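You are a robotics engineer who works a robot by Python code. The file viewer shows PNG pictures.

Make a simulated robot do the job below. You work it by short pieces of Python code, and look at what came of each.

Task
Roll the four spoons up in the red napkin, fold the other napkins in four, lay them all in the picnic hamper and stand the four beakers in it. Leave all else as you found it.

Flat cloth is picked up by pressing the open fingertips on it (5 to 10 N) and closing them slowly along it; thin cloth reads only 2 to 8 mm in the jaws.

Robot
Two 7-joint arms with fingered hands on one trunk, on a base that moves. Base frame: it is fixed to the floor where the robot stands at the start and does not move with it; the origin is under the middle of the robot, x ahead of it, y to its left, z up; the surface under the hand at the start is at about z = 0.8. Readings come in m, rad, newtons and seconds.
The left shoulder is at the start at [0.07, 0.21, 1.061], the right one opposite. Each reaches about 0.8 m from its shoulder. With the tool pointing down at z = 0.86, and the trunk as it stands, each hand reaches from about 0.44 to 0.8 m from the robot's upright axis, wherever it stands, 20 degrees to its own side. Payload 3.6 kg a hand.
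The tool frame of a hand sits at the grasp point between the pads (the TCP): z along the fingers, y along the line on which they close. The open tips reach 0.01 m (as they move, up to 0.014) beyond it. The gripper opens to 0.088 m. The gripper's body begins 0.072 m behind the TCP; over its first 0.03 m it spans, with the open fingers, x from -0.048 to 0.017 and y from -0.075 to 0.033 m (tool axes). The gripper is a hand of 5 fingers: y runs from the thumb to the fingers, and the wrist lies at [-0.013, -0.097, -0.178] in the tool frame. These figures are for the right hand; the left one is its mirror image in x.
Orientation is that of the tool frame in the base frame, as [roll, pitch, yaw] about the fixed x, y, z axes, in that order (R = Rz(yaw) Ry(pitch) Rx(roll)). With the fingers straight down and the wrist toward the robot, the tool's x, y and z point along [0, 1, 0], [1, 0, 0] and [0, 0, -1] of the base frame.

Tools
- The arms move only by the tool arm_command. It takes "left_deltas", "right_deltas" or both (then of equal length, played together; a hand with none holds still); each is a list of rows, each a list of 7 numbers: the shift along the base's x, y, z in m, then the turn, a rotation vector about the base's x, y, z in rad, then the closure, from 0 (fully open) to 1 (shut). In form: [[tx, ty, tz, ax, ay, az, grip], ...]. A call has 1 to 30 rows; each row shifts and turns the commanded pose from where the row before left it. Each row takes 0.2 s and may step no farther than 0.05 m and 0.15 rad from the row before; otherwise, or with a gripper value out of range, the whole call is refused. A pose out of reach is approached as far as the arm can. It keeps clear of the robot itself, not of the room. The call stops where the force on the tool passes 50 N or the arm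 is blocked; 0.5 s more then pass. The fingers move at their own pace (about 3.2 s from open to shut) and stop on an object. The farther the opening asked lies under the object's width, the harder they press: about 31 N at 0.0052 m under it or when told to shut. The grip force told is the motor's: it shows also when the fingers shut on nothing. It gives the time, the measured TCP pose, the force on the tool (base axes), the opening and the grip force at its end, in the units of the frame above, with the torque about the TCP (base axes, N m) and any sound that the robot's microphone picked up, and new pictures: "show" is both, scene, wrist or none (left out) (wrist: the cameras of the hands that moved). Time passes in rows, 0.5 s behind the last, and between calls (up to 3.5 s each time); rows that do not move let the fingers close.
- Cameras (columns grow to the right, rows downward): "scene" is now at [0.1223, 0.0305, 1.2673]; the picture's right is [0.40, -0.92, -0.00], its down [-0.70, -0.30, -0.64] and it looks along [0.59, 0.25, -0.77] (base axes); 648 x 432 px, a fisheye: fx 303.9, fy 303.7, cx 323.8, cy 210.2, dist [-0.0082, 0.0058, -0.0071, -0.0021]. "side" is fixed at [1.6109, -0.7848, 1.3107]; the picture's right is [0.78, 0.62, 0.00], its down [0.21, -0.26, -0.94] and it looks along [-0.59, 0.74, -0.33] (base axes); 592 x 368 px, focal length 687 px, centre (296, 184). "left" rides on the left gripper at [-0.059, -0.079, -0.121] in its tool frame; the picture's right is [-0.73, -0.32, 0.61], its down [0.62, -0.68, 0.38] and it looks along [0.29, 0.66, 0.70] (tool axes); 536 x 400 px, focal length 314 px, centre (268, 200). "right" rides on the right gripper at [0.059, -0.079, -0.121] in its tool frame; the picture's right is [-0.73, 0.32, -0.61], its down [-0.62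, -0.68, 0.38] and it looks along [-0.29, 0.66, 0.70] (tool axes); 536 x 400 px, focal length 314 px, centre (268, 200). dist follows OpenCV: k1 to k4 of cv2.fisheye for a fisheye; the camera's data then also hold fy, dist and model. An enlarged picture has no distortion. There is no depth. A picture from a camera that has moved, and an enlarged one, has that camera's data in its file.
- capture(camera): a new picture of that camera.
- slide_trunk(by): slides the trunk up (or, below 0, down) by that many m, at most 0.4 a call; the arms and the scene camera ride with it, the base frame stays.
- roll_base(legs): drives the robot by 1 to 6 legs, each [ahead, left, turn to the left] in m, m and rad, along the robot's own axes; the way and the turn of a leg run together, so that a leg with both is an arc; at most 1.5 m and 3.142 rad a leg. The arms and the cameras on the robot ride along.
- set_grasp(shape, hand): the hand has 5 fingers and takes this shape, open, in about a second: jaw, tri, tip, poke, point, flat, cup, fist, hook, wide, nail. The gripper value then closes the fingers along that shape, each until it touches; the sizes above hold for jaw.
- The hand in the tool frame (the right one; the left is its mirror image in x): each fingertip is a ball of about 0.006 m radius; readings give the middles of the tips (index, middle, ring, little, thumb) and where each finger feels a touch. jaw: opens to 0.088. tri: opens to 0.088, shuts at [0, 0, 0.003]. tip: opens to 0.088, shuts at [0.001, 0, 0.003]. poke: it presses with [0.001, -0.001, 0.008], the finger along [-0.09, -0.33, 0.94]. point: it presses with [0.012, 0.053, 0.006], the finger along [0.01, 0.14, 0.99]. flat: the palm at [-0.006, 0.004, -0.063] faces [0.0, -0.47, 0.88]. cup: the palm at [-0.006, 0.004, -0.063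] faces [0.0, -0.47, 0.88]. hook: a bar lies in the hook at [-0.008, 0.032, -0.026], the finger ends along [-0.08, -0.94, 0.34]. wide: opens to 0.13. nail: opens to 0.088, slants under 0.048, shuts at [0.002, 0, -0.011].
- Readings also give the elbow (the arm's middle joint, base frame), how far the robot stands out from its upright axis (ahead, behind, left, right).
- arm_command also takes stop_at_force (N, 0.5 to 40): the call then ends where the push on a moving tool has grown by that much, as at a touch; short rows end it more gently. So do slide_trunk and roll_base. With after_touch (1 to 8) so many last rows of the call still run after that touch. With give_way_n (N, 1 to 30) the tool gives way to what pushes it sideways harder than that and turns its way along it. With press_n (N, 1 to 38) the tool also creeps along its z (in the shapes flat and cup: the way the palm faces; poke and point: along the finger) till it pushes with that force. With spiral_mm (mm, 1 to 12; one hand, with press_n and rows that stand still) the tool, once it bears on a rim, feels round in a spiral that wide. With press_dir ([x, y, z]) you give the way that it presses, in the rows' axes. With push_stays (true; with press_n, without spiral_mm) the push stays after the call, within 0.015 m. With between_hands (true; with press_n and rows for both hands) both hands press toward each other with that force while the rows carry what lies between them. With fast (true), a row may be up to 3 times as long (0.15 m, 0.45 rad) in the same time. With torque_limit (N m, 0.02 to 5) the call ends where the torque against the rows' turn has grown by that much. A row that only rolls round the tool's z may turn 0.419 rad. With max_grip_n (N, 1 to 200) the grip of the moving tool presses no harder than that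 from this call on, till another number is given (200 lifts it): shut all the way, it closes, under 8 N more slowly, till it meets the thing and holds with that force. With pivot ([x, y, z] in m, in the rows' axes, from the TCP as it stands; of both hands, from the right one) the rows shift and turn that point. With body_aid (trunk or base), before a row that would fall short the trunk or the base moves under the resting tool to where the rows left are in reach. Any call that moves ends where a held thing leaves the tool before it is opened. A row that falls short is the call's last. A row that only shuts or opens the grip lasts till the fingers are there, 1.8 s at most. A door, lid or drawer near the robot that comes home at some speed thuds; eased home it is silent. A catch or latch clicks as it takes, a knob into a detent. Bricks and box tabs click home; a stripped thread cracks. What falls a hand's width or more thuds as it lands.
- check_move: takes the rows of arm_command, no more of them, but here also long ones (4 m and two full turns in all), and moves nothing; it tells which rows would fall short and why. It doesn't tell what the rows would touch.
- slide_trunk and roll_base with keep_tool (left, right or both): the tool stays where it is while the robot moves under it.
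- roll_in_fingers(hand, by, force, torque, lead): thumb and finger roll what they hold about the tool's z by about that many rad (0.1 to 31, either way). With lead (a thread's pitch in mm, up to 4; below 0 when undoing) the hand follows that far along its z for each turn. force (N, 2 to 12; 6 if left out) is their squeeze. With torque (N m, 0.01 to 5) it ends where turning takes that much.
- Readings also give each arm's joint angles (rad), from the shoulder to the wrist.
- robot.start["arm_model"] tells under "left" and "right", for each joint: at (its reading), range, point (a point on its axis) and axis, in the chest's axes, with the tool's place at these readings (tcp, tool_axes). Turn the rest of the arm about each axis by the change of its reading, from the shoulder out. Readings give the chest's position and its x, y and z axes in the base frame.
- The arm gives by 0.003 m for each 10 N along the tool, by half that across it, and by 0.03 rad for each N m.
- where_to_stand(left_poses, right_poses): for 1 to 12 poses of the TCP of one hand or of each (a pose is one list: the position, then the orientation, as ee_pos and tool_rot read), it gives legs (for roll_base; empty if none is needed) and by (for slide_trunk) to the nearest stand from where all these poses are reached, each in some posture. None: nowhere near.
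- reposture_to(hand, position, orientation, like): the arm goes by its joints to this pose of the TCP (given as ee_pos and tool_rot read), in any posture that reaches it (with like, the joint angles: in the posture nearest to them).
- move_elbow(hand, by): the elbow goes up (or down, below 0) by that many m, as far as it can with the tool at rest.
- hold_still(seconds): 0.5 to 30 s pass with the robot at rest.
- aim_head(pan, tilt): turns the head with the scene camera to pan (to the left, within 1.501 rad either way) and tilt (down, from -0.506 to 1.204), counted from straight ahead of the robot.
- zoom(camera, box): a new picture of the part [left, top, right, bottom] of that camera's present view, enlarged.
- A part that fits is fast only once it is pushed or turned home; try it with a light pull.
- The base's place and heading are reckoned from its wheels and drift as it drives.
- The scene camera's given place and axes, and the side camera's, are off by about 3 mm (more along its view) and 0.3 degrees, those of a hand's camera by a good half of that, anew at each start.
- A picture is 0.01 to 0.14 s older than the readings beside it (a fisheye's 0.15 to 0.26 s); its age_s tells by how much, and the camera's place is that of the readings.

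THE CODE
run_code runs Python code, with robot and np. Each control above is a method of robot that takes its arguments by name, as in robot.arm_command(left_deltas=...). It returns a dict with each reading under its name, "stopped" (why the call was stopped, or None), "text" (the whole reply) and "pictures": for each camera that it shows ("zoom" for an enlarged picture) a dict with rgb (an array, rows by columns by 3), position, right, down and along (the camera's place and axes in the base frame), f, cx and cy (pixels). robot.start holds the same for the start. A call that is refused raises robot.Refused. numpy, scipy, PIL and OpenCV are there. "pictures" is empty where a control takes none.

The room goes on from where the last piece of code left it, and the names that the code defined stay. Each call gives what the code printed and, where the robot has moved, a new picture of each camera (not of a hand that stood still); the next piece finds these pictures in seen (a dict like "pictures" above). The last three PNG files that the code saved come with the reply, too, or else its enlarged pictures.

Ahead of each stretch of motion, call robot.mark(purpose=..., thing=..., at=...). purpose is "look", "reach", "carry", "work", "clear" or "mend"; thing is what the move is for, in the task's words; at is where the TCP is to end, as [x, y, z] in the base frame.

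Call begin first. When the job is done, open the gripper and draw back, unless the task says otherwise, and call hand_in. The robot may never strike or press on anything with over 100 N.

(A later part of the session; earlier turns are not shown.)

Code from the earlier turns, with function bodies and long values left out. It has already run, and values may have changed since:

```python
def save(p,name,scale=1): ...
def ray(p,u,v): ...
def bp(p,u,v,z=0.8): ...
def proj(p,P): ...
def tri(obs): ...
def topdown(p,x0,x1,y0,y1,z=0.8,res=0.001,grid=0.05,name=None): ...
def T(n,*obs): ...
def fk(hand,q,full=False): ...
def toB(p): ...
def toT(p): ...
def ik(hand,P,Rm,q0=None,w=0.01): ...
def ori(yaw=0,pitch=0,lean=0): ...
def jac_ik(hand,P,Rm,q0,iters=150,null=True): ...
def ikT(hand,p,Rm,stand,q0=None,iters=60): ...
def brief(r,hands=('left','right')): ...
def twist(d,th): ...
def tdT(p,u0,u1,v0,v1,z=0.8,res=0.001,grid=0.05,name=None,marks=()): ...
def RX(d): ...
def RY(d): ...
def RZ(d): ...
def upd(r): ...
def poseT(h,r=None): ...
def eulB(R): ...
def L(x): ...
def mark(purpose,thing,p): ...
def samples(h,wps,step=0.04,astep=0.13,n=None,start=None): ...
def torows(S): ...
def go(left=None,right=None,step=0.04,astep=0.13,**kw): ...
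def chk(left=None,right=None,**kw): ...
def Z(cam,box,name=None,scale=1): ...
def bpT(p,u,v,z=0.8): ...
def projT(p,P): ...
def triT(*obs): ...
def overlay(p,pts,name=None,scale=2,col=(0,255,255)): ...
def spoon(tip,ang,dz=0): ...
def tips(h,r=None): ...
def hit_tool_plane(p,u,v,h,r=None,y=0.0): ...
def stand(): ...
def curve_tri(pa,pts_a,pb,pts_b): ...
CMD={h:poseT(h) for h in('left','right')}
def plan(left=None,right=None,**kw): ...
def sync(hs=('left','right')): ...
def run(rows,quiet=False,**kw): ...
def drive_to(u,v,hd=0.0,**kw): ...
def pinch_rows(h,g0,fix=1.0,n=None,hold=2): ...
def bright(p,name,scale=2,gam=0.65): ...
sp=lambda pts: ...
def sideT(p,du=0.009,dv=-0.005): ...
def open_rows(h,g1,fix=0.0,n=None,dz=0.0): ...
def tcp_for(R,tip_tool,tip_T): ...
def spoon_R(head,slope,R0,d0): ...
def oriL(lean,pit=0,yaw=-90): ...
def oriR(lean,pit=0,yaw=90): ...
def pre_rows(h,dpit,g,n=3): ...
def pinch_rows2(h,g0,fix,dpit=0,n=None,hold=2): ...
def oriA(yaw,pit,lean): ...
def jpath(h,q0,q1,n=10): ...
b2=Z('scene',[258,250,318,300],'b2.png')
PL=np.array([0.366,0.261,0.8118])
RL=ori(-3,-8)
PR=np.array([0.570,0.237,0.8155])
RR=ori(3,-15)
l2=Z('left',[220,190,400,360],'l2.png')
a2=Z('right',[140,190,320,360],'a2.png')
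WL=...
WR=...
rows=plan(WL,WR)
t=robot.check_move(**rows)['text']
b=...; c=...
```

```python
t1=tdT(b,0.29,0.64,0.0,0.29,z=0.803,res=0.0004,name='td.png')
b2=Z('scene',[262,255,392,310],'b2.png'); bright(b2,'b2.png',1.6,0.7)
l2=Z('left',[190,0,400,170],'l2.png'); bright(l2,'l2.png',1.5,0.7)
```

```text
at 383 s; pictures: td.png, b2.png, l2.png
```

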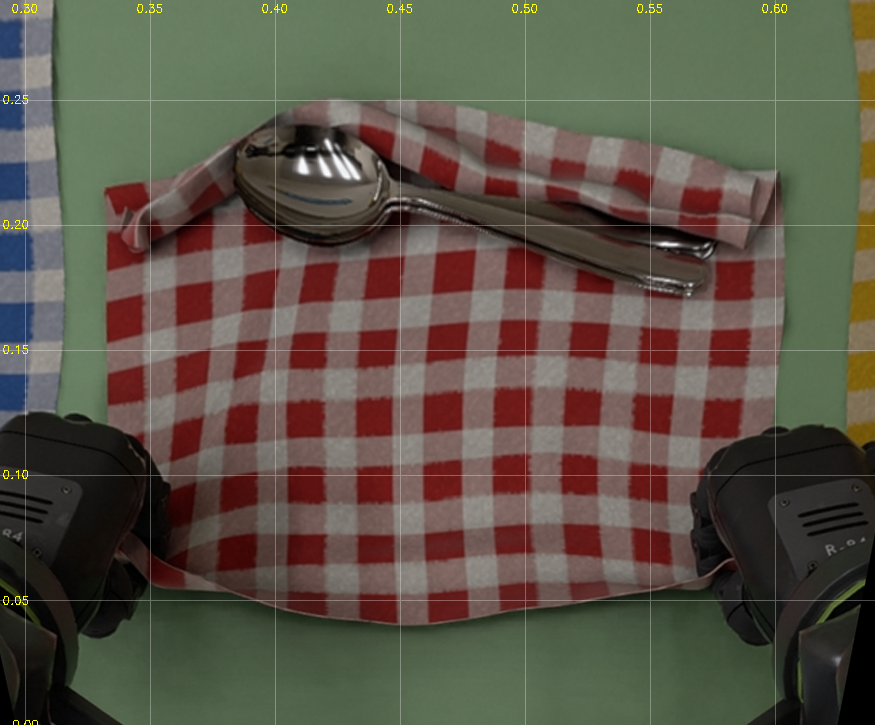

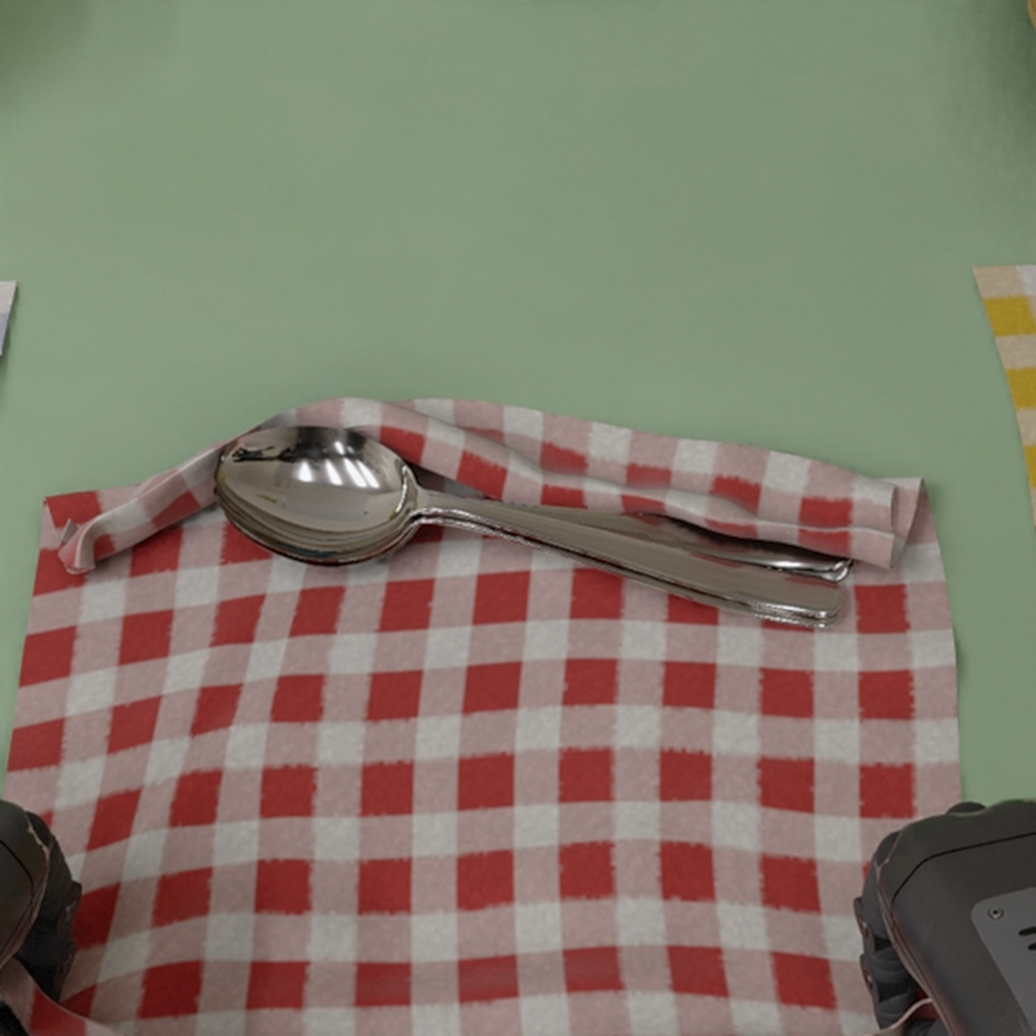

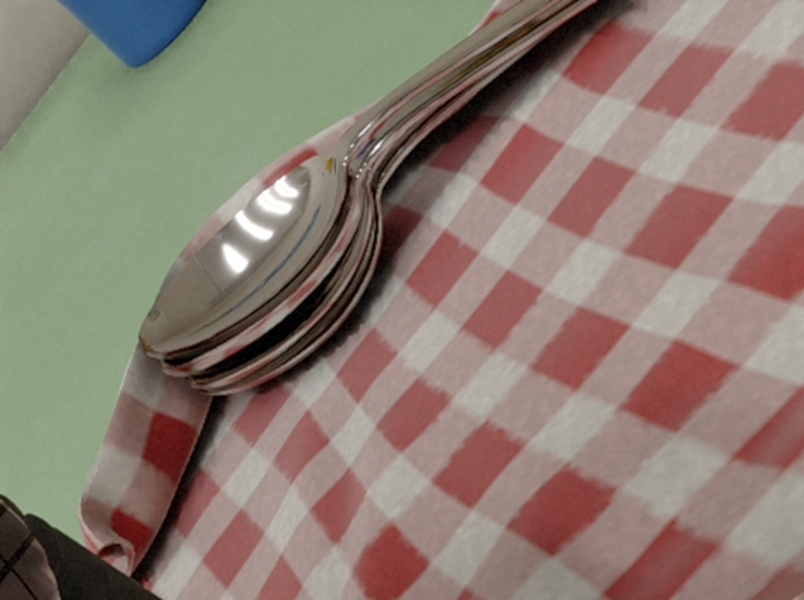

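```python
pl,Rl=CMD['left']; pr,Rr=CMD['right']
mark('clear','red napkin',pl+[0,0,0.04])
r=go(left=[(pl+[0,-0.002,-0.003],None,0.8,3),(pl+[0,0,0.012],None,0.66,3),(pl+[0.002,0.02,0.045],None,0.62,2)],right=[(pr+[0,-0.002,-0.003],None,0.8,3),(pr+[0,0,0.012],None,0.66,3),(pr+[0,0.02,0.045],None,0.62,2)],quiet=True)
mark('mend','red napkin',[0.35,0.215,0.82])
r=go(left=[([0.352,0.225,0.862],ori(0,-15),0.62,7)],right=[([0.583,0.228,0.862],ori(0,-15),0.62,7)])
c=Z('side',[190,185,240,226],'c.png'); bright(c,'c.png',1.5,0.55)
l2=Z('left',[240,220,460,400],'l2.png'); bright(l2,'l2.png',1.6,0.7)
a2=Z('right',[60,220,300,400],'a2.png'); bright(a2,'a2.png',1.6,0.7)
```

```text
t 388.0 stopped None base [0.6412, -0.3932, 1.667] chest z 1.2133
  left T [0.3521 0.2249 0.8623] F [0.3, -1.4, -0.3] w 0.0329 g 0.0 q [1.482, 0.614, -1.946, 1.754, 0.995, -1.051, 1.372] elb [0.1  0.05 1.18]
  right T [0.5832 0.2291 0.8605] F [0.4, 0.9, -1.3] w 0.0329 g 0.1 q [1.286, 0.642, -1.688, 1.731, 0.916, -1.183, 1.258] elb [0.84 0.03 1.14]
  > left joints allow a turn about the tool's z of: [1.92, -1.396]
  > right joints allow a turn about the tool's z of: [1.396, -1.92]
at 388 s; pictures: scene, right, left, side, c.png, l2.png, a2.png
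```

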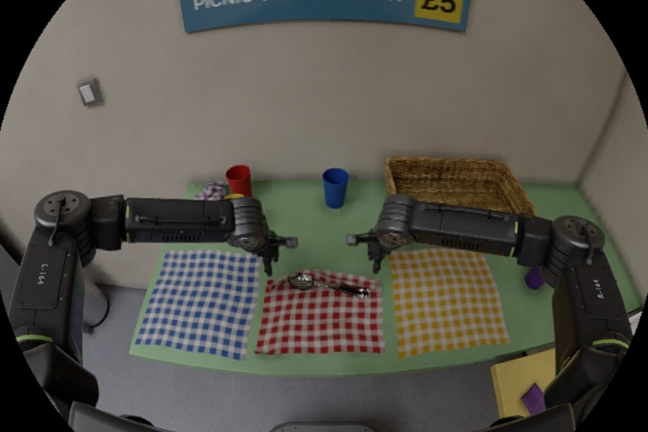

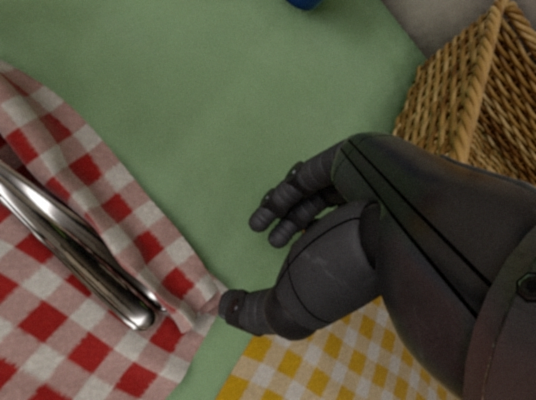

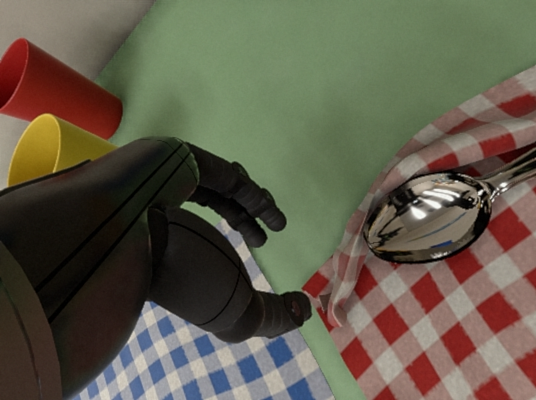

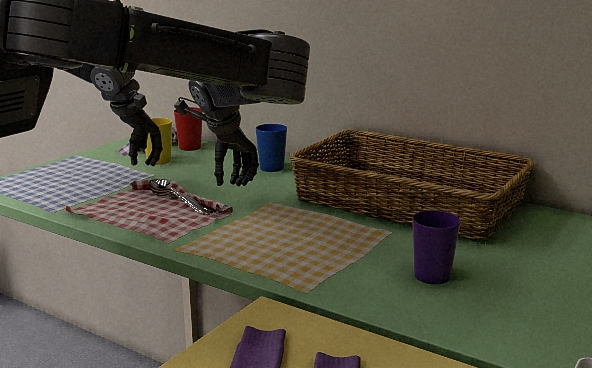

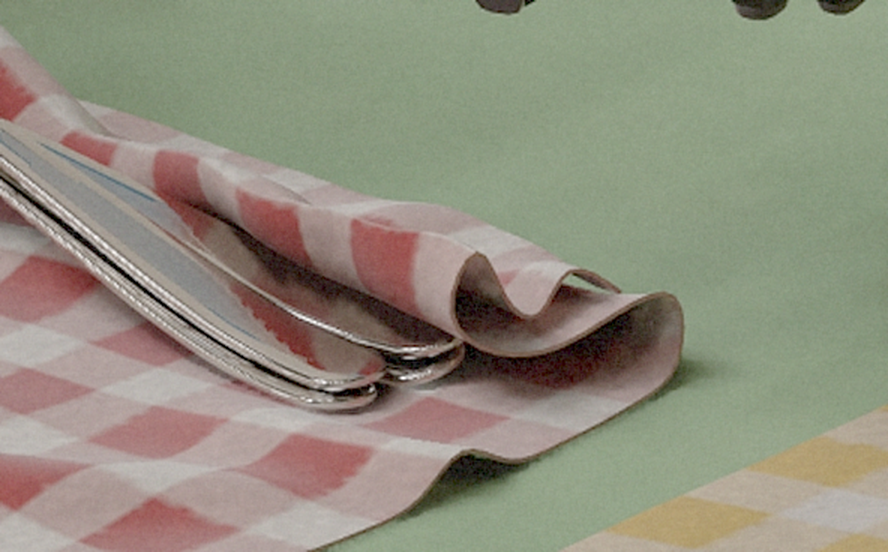

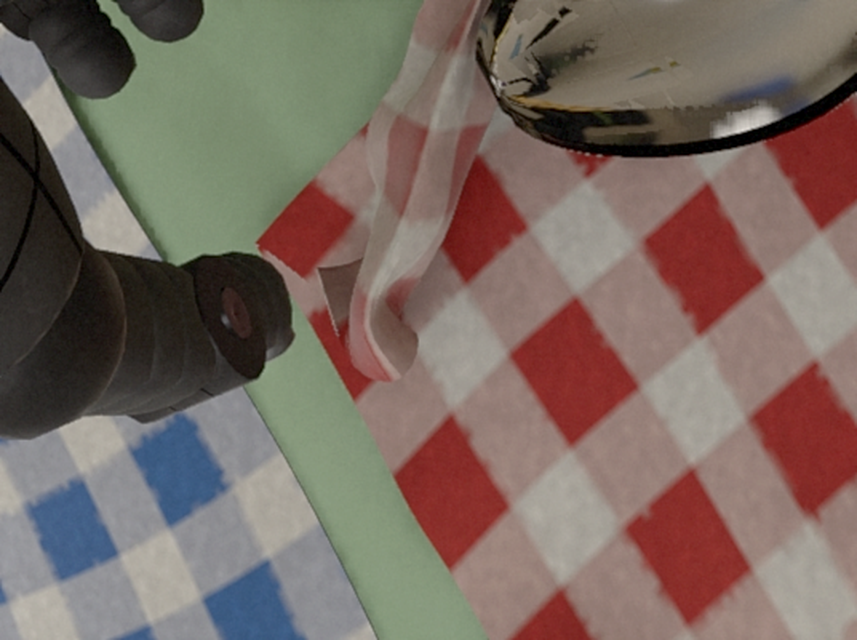

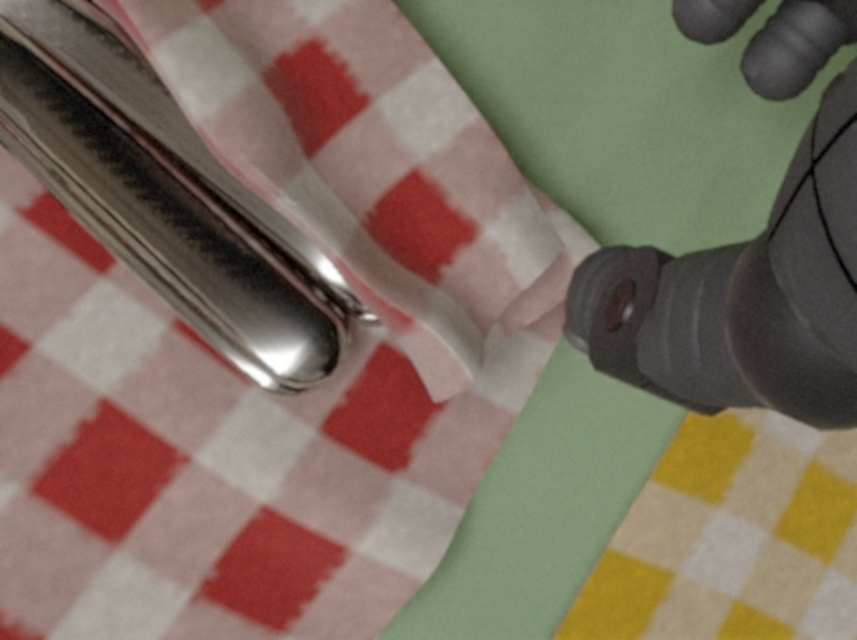

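```python
l2=Z('left',[340,60,536,260],'l2.png'); bright(l2,'l2.png',1.9,0.7)
a2=Z('right',[0,40,220,320],'a2.png'); bright(a2,'a2.png',1.9,0.7)
b2=Z('scene',[275,255,345,300],'b2.png'); bright(b2,'b2.png',1.5,0.7)
```

```text
at 388 s; pictures: l2.png, a2.png, b2.png
```

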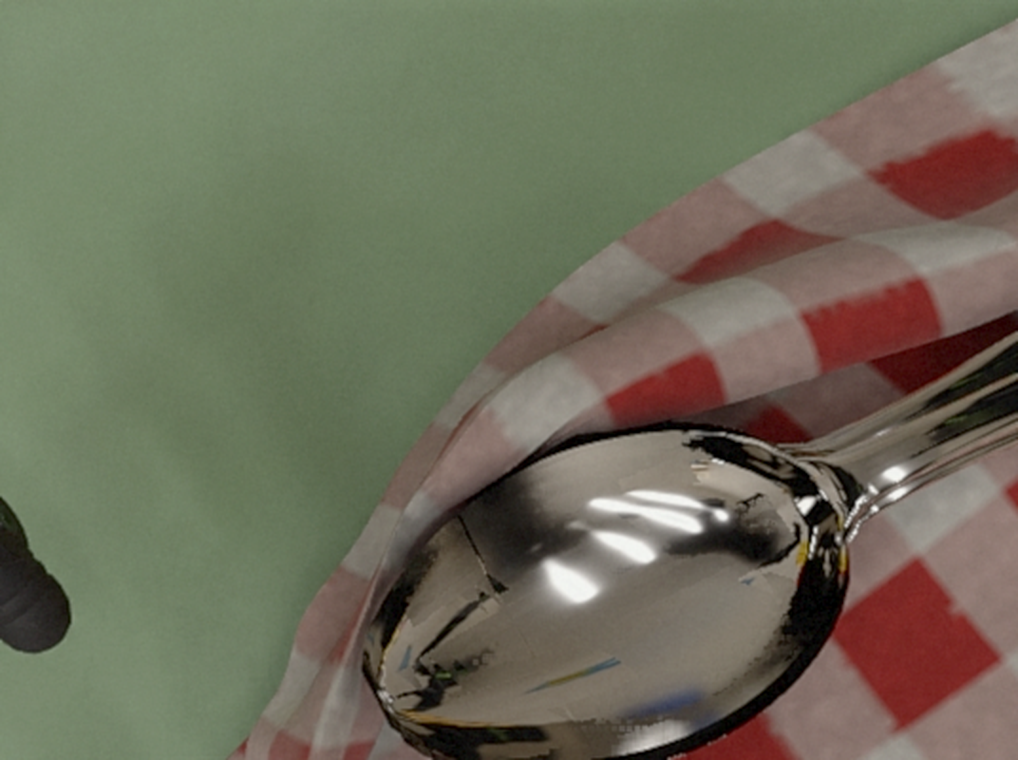

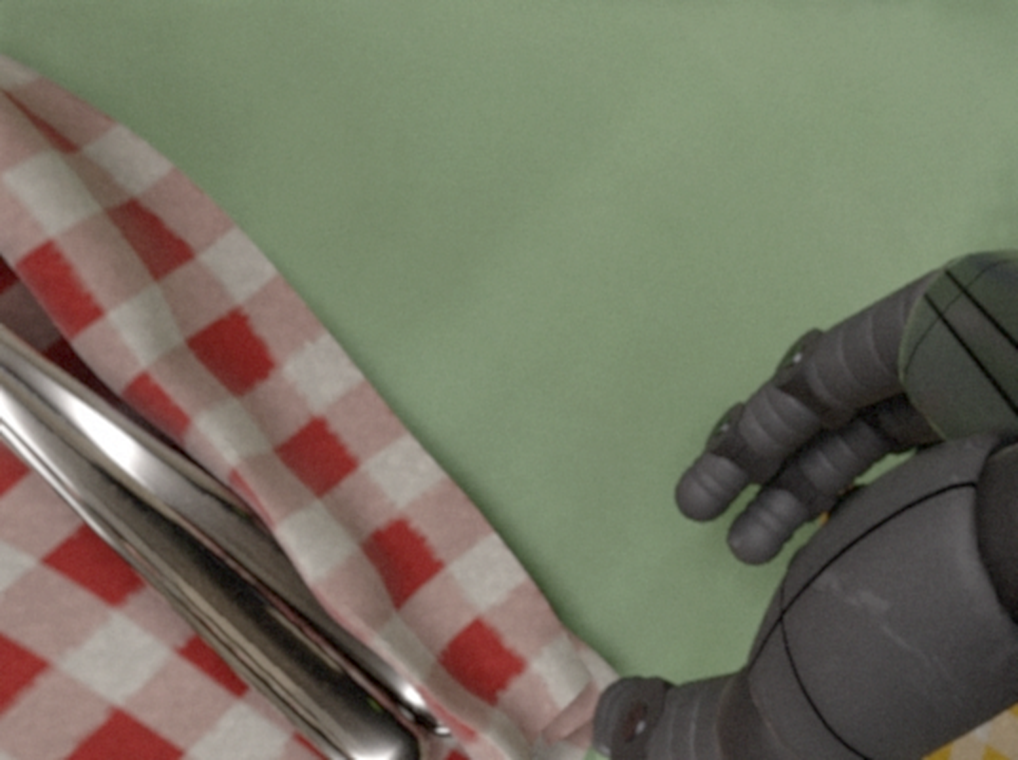

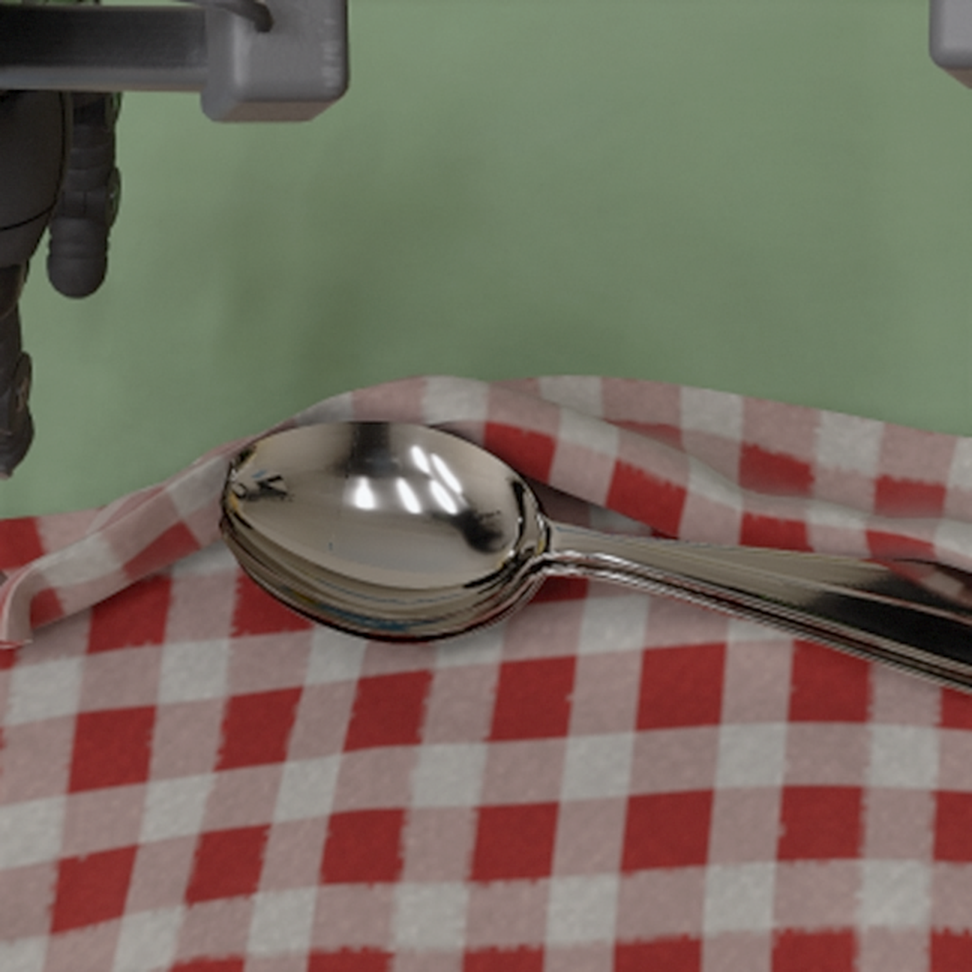

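```python
Lp=[(551,296),(620,241),(720,180),(803,133),(935,62)]
Ap=[(38,78),(118,123),(178,168),(234,226),(281,272),(335,334),(378,388),(416,435),(458,487),(494,535),(533,588),(572,640)]
Bp=[(535,377),(600,377),(682,387),(742,396),(815,410),(880,425)]
for q in Ap: print('A',np.round(bpT(a2,q[0]/1.9,q[1]/1.9,0.818),4))
for q in Lp: print('L',np.round(bpT(l2,q[0]/1.9,q[1]/1.9,0.818),4))
for q in Bp: print('B',np.round(bpT(b2,q[0]/1.5,q[1]/1.5,0.818),4))
for i in range(5):
    for j in range(8):
        X,res=triT((l2,Lp[i][0]/1.9,Lp[i][1]/1.9),(a2,Ap[j][0]/1.9,Ap[j][1]/1.9))
        if 0.8<X[2]<0.835: print(i,j,np.round(X,4),res)
```

```text
A [0.4385 0.2451 0.818 ]
A [0.4518 0.2476 0.818 ]
A [0.4638 0.2479 0.818 ]
A [0.4776 0.2456 0.818 ]
A [0.4893 0.244  0.818 ]
A [0.5043 0.2406 0.818 ]
A [0.5172 0.2371 0.818 ]
A [0.5288 0.234  0.818 ]
A [0.5419 0.2305 0.818 ]
A [0.5538 0.2268 0.818 ]
A [0.5672 0.2226 0.818 ]
A [0.5807 0.2185 0.818 ]
L [0.4411 0.2478 0.818 ]
L [0.4527 0.2478 0.818 ]
L [0.4669 0.2457 0.818 ]
L [0.4778 0.2436 0.818 ]
L [0.4936 0.2401 0.818 ]
B [0.4443 0.2405 0.818 ]
B [0.457  0.2405 0.818 ]
B [0.4731 0.2383 0.818 ]
B [0.4847 0.2362 0.818 ]
B [0.4989 0.2331 0.818 ]
B [0.5114 0.2297 0.818 ]
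0 0 [0.4404 0.2448 0.8224] [0.0012 0.0012]
1 1 [0.4523 0.2472 0.8194] [0.0001 0.0001]
2 2 [0.4656 0.2451 0.8227] [0.0011 0.0011]
3 3 [0.4778 0.2445 0.8182] [0.0009 0.0009]
4 4 [0.4908 0.2398 0.8248] [0.0019 0.0019]
at 388 s; pictures: none, as the robot has not moved
```

```python
RL=oriA(-3,-38,-5)
def tcp_thumb(R,th,g):  # TCP so that the thumb tip centre is at th
    D=0.10-0.087*g
    return np.array(th)-R@np.array([0,-D/2,0.003])
th=np.array([0.447,0.2335,0.8268])
P0=tcp_thumb(RL,th,0.76); P1=tcp_thumb(RL,th+[0,0,-0.001],1.0)
print(P0,P1,'fingers',P0+RL@[0,0.017,0.003])
WL=[(P0+[-0.02,0.0,0.04],oriA(-3,-28,-4),0.72,5),(P0+[0,0.002,0.014],RL,0.76,4),(P0,RL,0.76,3),(P1,RL,1.0,6),(None,None,1.0,2)]
WR=[([0.60,0.235,0.865],oriA(8,-20,6),0.66,9),(None,None,0.66,11)]
rows=plan(WL,WR); t=robot.check_move(**rows)['text']; print(t.split('\n')[0])
if t.startswith('every'):
    mark('mend','red napkin',P1)
    r=run(rows,max_grip_n=8)
    c=Z('side',[140,160,240,226],'c.png'); bright(c,'c.png',1.5,0.55)
    l2=Z('left',[200,150,420,340],'l2.png'); bright(l2,'l2.png',1.6,0.6)
```

```text
[0.4475 0.2487 0.8187] [0.4471 0.2405 0.8242] fingers [0.4484 0.2602 0.8059]
every row is in reach
t 394.4 stopped None base [0.6412, -0.3932, 1.667] chest z 1.2121
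  left T [0.4474 0.2406 0.8244] F [0.4, -0.5, -1.1] w 0.0 g 8.2 q [1.325, 0.194, -1.81, 1.051, 1.55, -1.162, 0.878] elb [0.23 0.08 1.13]
  right T [0.6005 0.2359 0.8637] F [0.2, 1.0, -1.3] w 0.0311 g 0.0 q [1.285, 0.698, -1.642, 1.641, 1.143, -1.075, 0.962] elb [0.85 0.03 1.14]
  > left joints allow a turn about the tool's z of: [1.047, -0.698]
  > right joints allow a turn about the tool's z of: [1.396, -1.571]
at 394 s; pictures: scene, right, left, side, c.png, l2.png
```

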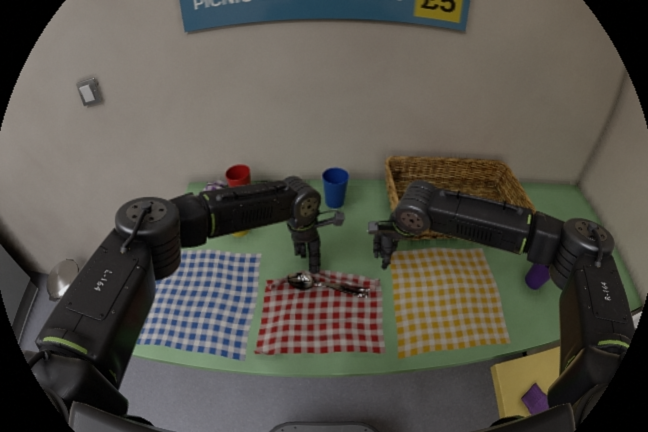

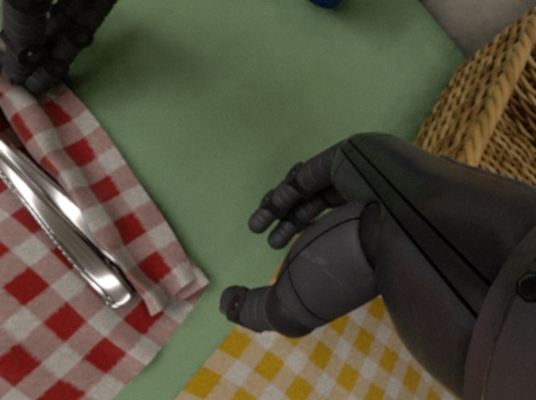

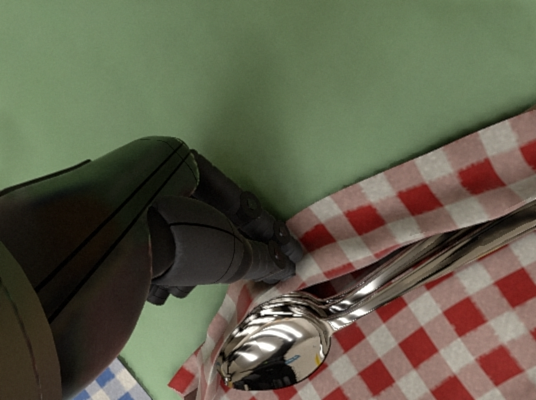

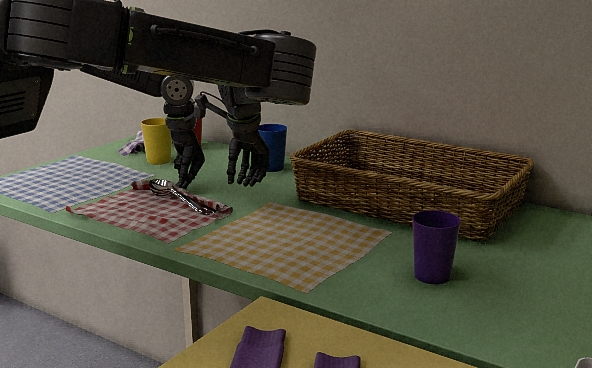

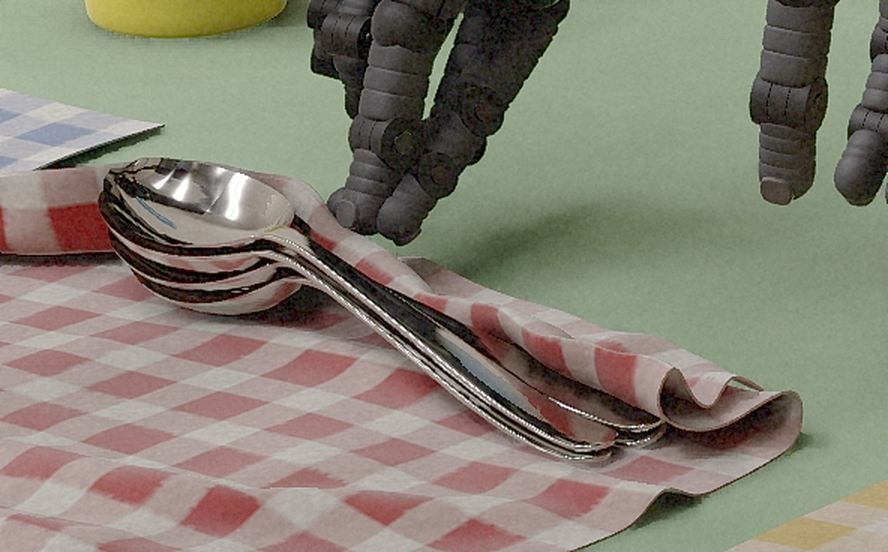

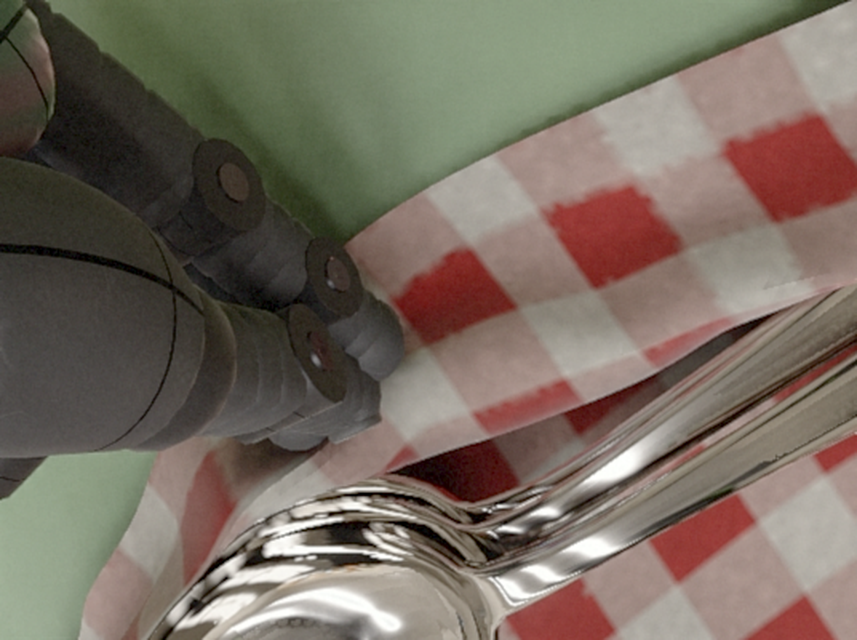

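```python
a3=Z('right',[20,50,230,320],'a3.png'); bright(a3,'a3.png',1.9,0.7)
b3=Z('scene',[295,255,385,300],'b3.png'); bright(b3,'b3.png',1.5,0.7)
c3=Z('side',[178,184,238,220],'c3.png'); bright(c3,'c3.png',1.6,0.55)
```

```text
at 394 s; pictures: a3.png, b3.png, c3.png
```

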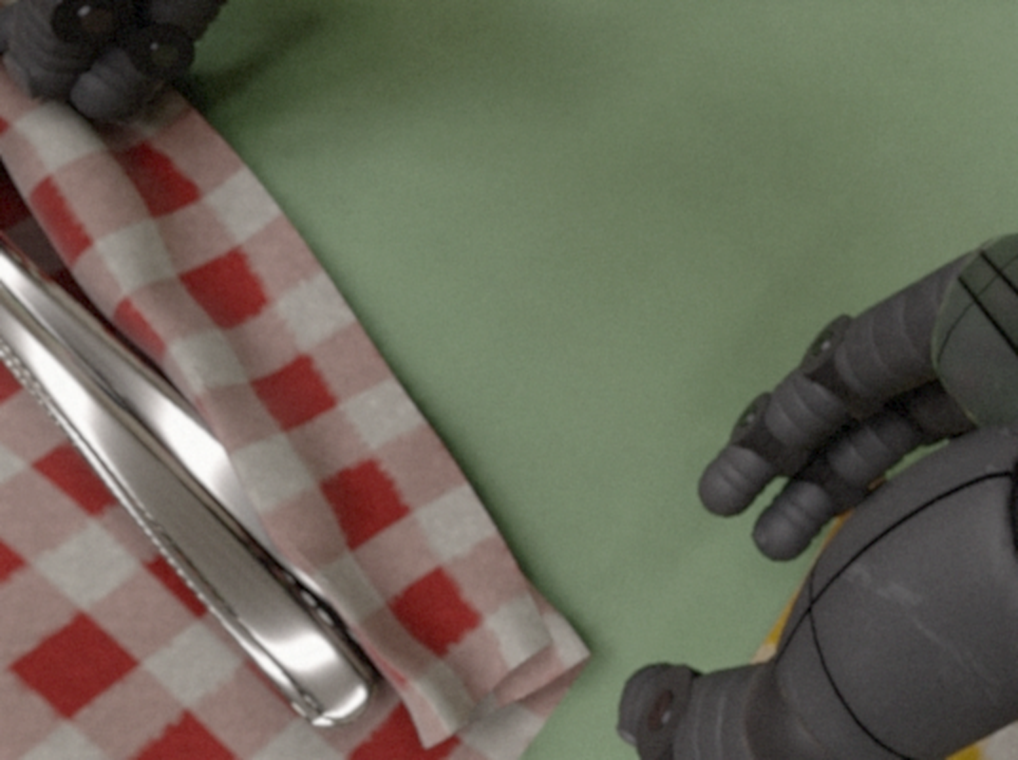

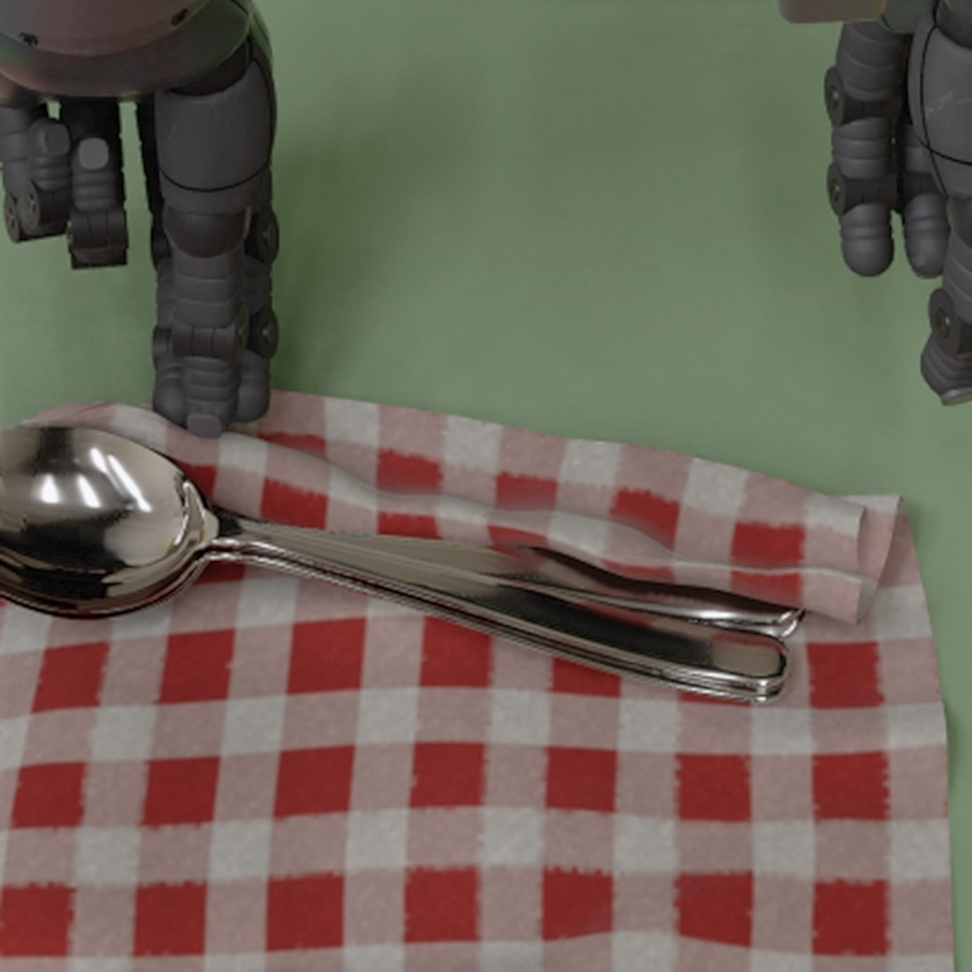

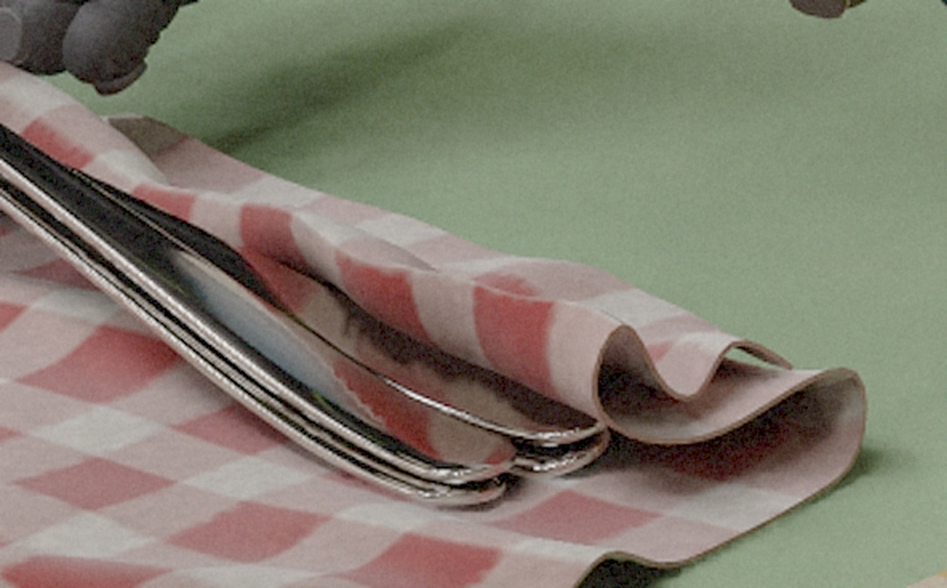

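```python
c3s=sideT(c3)
P={'w1a':dict(l=(428,190),a=(246,167),b=(325,395),c=(260,173)),'w1b':dict(l=(497,152),a=(280,213),b=(379,403),c=(322,195)),
   'w2a':dict(l=(594,110),a=(326,271),b=(444,413),c=(388,212)),'w2b':dict(l=(674,76),a=(357,319),b=(503,424),c=(440,231)),
   'end':dict(a=(553,642),b=(864,505),c=(790,368))}
pics=dict(l=(l2,1.6),a=(a3,1.9),b=(b3,1.5),c=(c3s,1.6))
import itertools
for k,d in P.items():
    ob={n:(pics[n][0],q[0]/pics[n][1],q[1]/pics[n][1]) for n,q in d.items()}
    print(k,triT(*ob.values()),[(x+y,np.round(triT(ob[x],ob[y])[0],3)) for x,y in itertools.combinations(ob,2) if x+y in('la','lc','ac','lb')])
print('apex end',triT((a3,428/1.9,748/1.9),(c3s,622/1.6,325/1.6)),triT((b3,864/1.5,580/1.5),(c3s,622/1.6,325/1.6)))
print('loop end',triT((a3,590/1.9,657/1.9),(c3s,858/1.6,378/1.6)),triT((b3,903/1.5,496/1.5),(c3s,858/1.6,378/1.6)))
```

```text
w1a (array([0.4733, 0.2503, 0.8027]), array([0.0009, 0.0002, 0.0017, 0.0012])) [('la', array([0.473, 0.251, 0.801])), ('lb', array([0.473, 0.251, 0.798])), ('lc', array([0.473, 0.251, 0.804])), ('ac', array([0.474, 0.25 , 0.804]))]
w1b (array([0.4856, 0.248 , 0.8028]), array([0.001 , 0.0006, 0.0017, 0.0014])) [('la', array([0.485, 0.248, 0.802])), ('lb', array([0.485, 0.249, 0.798])), ('lc', array([0.486, 0.249, 0.804])), ('ac', array([0.486, 0.248, 0.804]))]
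w2a (array([0.5008, 0.2443, 0.8046]), array([0.0005, 0.0004, 0.0019, 0.0013])) [('la', array([0.501, 0.245, 0.804])), ('lb', array([0.501, 0.245, 0.801])), ('lc', array([0.501, 0.245, 0.806])), ('ac', array([0.502, 0.244, 0.806]))]
w2b (array([0.5132, 0.2407, 0.8056]), array([0.0008, 0.0002, 0.0017, 0.0012])) [('la', array([0.513, 0.241, 0.804])), ('lb', array([0.513, 0.241, 0.802])), ('lc', array([0.513, 0.242, 0.806])), ('ac', array([0.514, 0.241, 0.807]))]
end (array([0.5919, 0.2156, 0.8117]), array([0.0002, 0.0012, 0.0011])) [('ac', array([0.592, 0.216, 0.812]))]
apex end (array([0.5862, 0.1877, 0.8258]), array([0.0025, 0.0025])) (array([0.5871, 0.1893, 0.8251]), array([0.001 , 0.0009]))
loop end (array([0.6005, 0.2189, 0.8117]), array([0.0006, 0.0006])) (array([0.601 , 0.2178, 0.8115]), array([0.0011, 0.0011]))
at 394 s; pictures: none, as the robot has not moved
```

```python
RR=oriA(0,-15,4)
th=np.array([0.578,0.2015,0.8168])
P0=tcp_thumb(RR,th,0.68); P1=tcp_thumb(RR,th+[0,0.001,0],1.0)
print(P0,P1,'fingers',P0+RR@[0,0.0205,0.003])
WR=[(P0+[0.004,0.004,0.022],RR,0.68,5),(P0,RR,0.68,4),(P1,RR,1.0,7),(None,None,1.0,2)]
WL=[([0.43,0.255,0.845],oriA(-5,-33,-6),0.85,3),([0.405,0.262,0.85],oriA(-8,-28,-8),0.66,4),(None,None,0.66,11)]
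rows=plan(WL,WR); t=robot.check_move(**rows)['text']; print(t.split('\n')[0])
if t.startswith('every'):
    mark('mend','red napkin',P1)
    r=run(rows,max_grip_n=8)
    c=Z('side',[170,170,245,226],'c.png'); bright(c,'c.png',1.5,0.55)
    a2=Z('right',[120,170,340,360],'a2.png'); bright(a2,'a2.png',1.6,0.6)
```

```text
[0.5782 0.222  0.8144] [0.5782 0.2096 0.818 ] fingers [0.578  0.241  0.8062]
every row is in reach
t 398.5 stopped None base [0.6412, -0.3932, 1.667] chest z 1.213
  left T [0.405  0.2618 0.8509] F [0.3, -0.5, -0.2] w 0.0286 g 0.0 q [1.379, 0.394, -1.796, 1.281, 1.433, -1.038, 0.881] elb [0.17 0.07 1.15]
  right T [0.5782 0.2109 0.817 ] F [0.4, 1.5, -1.4] w 0.0062 g 8.1 q [1.182, 0.66, -1.702, 1.731, 0.82, -1.075, 1.332] elb [0.84 0.02 1.11]
  > left joints allow a turn about the tool's z of: [1.222, -1.047]
  > right joints allow a turn about the tool's z of: [1.396, -1.92]
at 399 s; pictures: scene, right, left, side, c.png, a2.png
```

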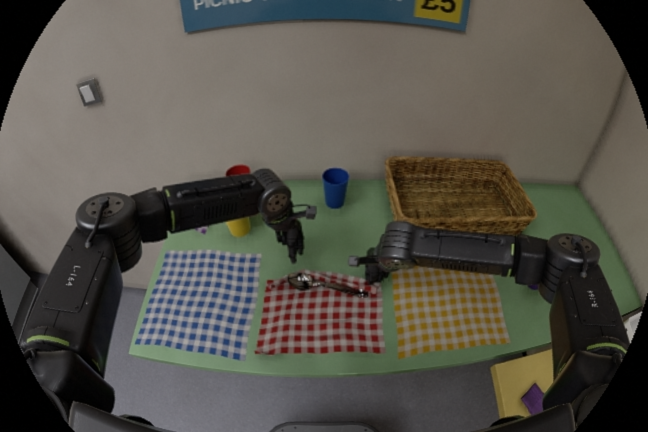

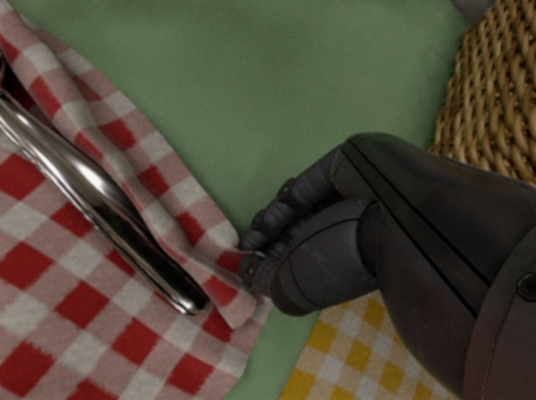

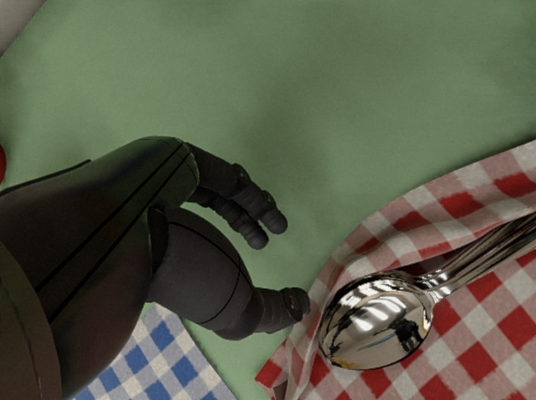

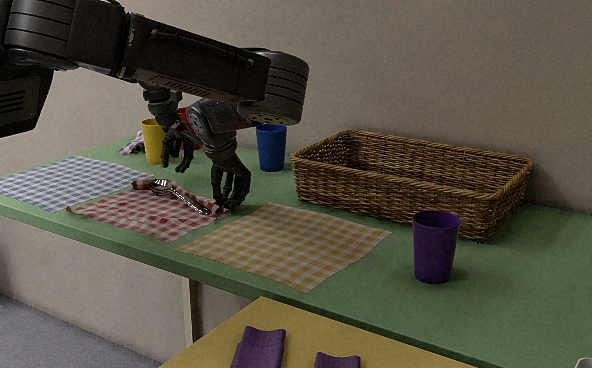

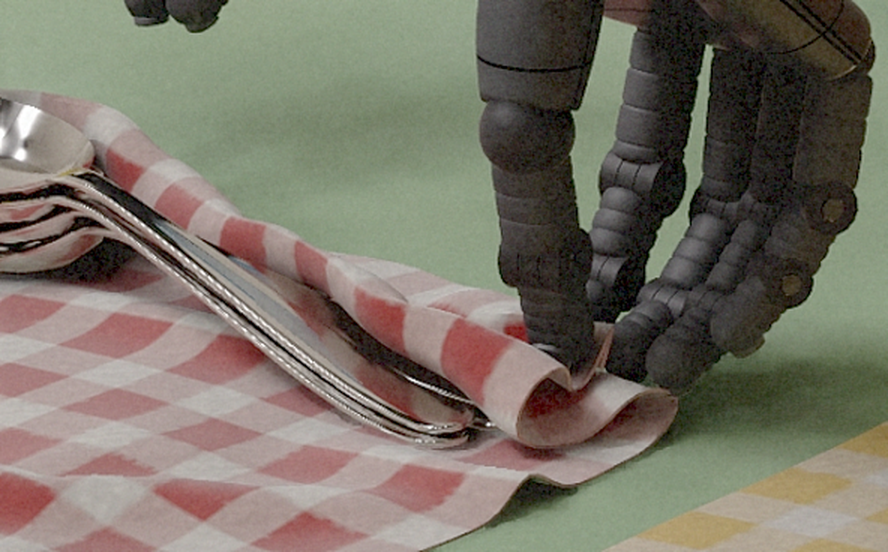

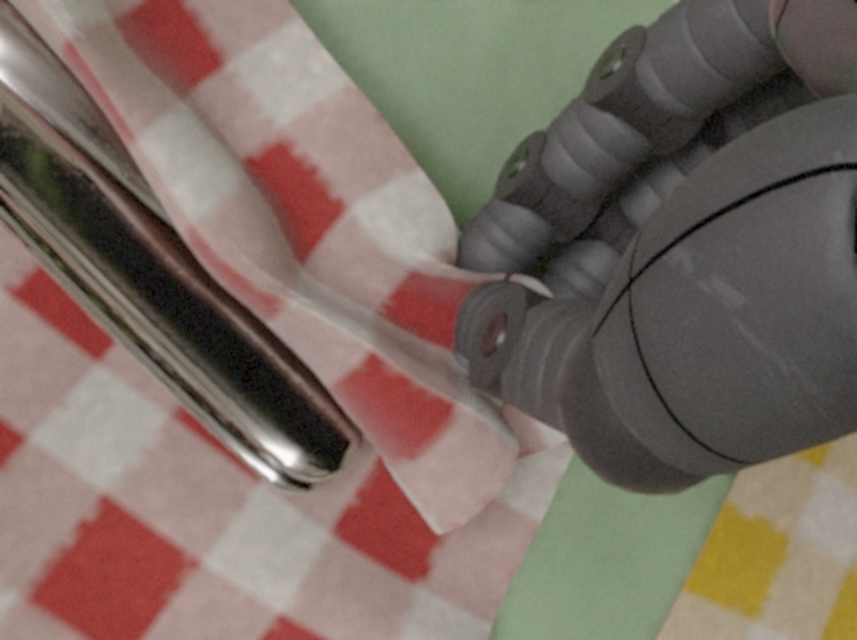

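```python
mark('mend','red napkin',[0.577,0.225,0.882])
r=go(right=[([0.578,0.222,0.85],oriA(0,-12,4),1.0,4),([0.577,0.226,0.882],oriA(0,-8,4),1.0,4)])
c=Z('side',[130,140,245,226],'c.png'); bright(c,'c.png',1.5,0.55)
bright(robot.capture(camera='left')['pictures']['left'],'l.png',1.8,0.7)
b=Z('scene',[255,235,395,315],'b.png'); bright(b,'b.png',1.4,0.7)
```

```text
t 400.6 stopped None base [0.6412, -0.3932, 1.667] chest z 1.2131
  right T [0.5768 0.2269 0.8809] F [-0.1, 0.2, -1.6] w 0.0054 g 7.6 q [1.278, 0.709, -1.665, 1.864, 0.782, -1.155, 1.381] elb [0.86 0.02 1.14]
  > right joints allow a turn about the tool's z of: [1.745, -2.094]
at 401 s; pictures: scene, right, side, c.png, l.png, b.png
```

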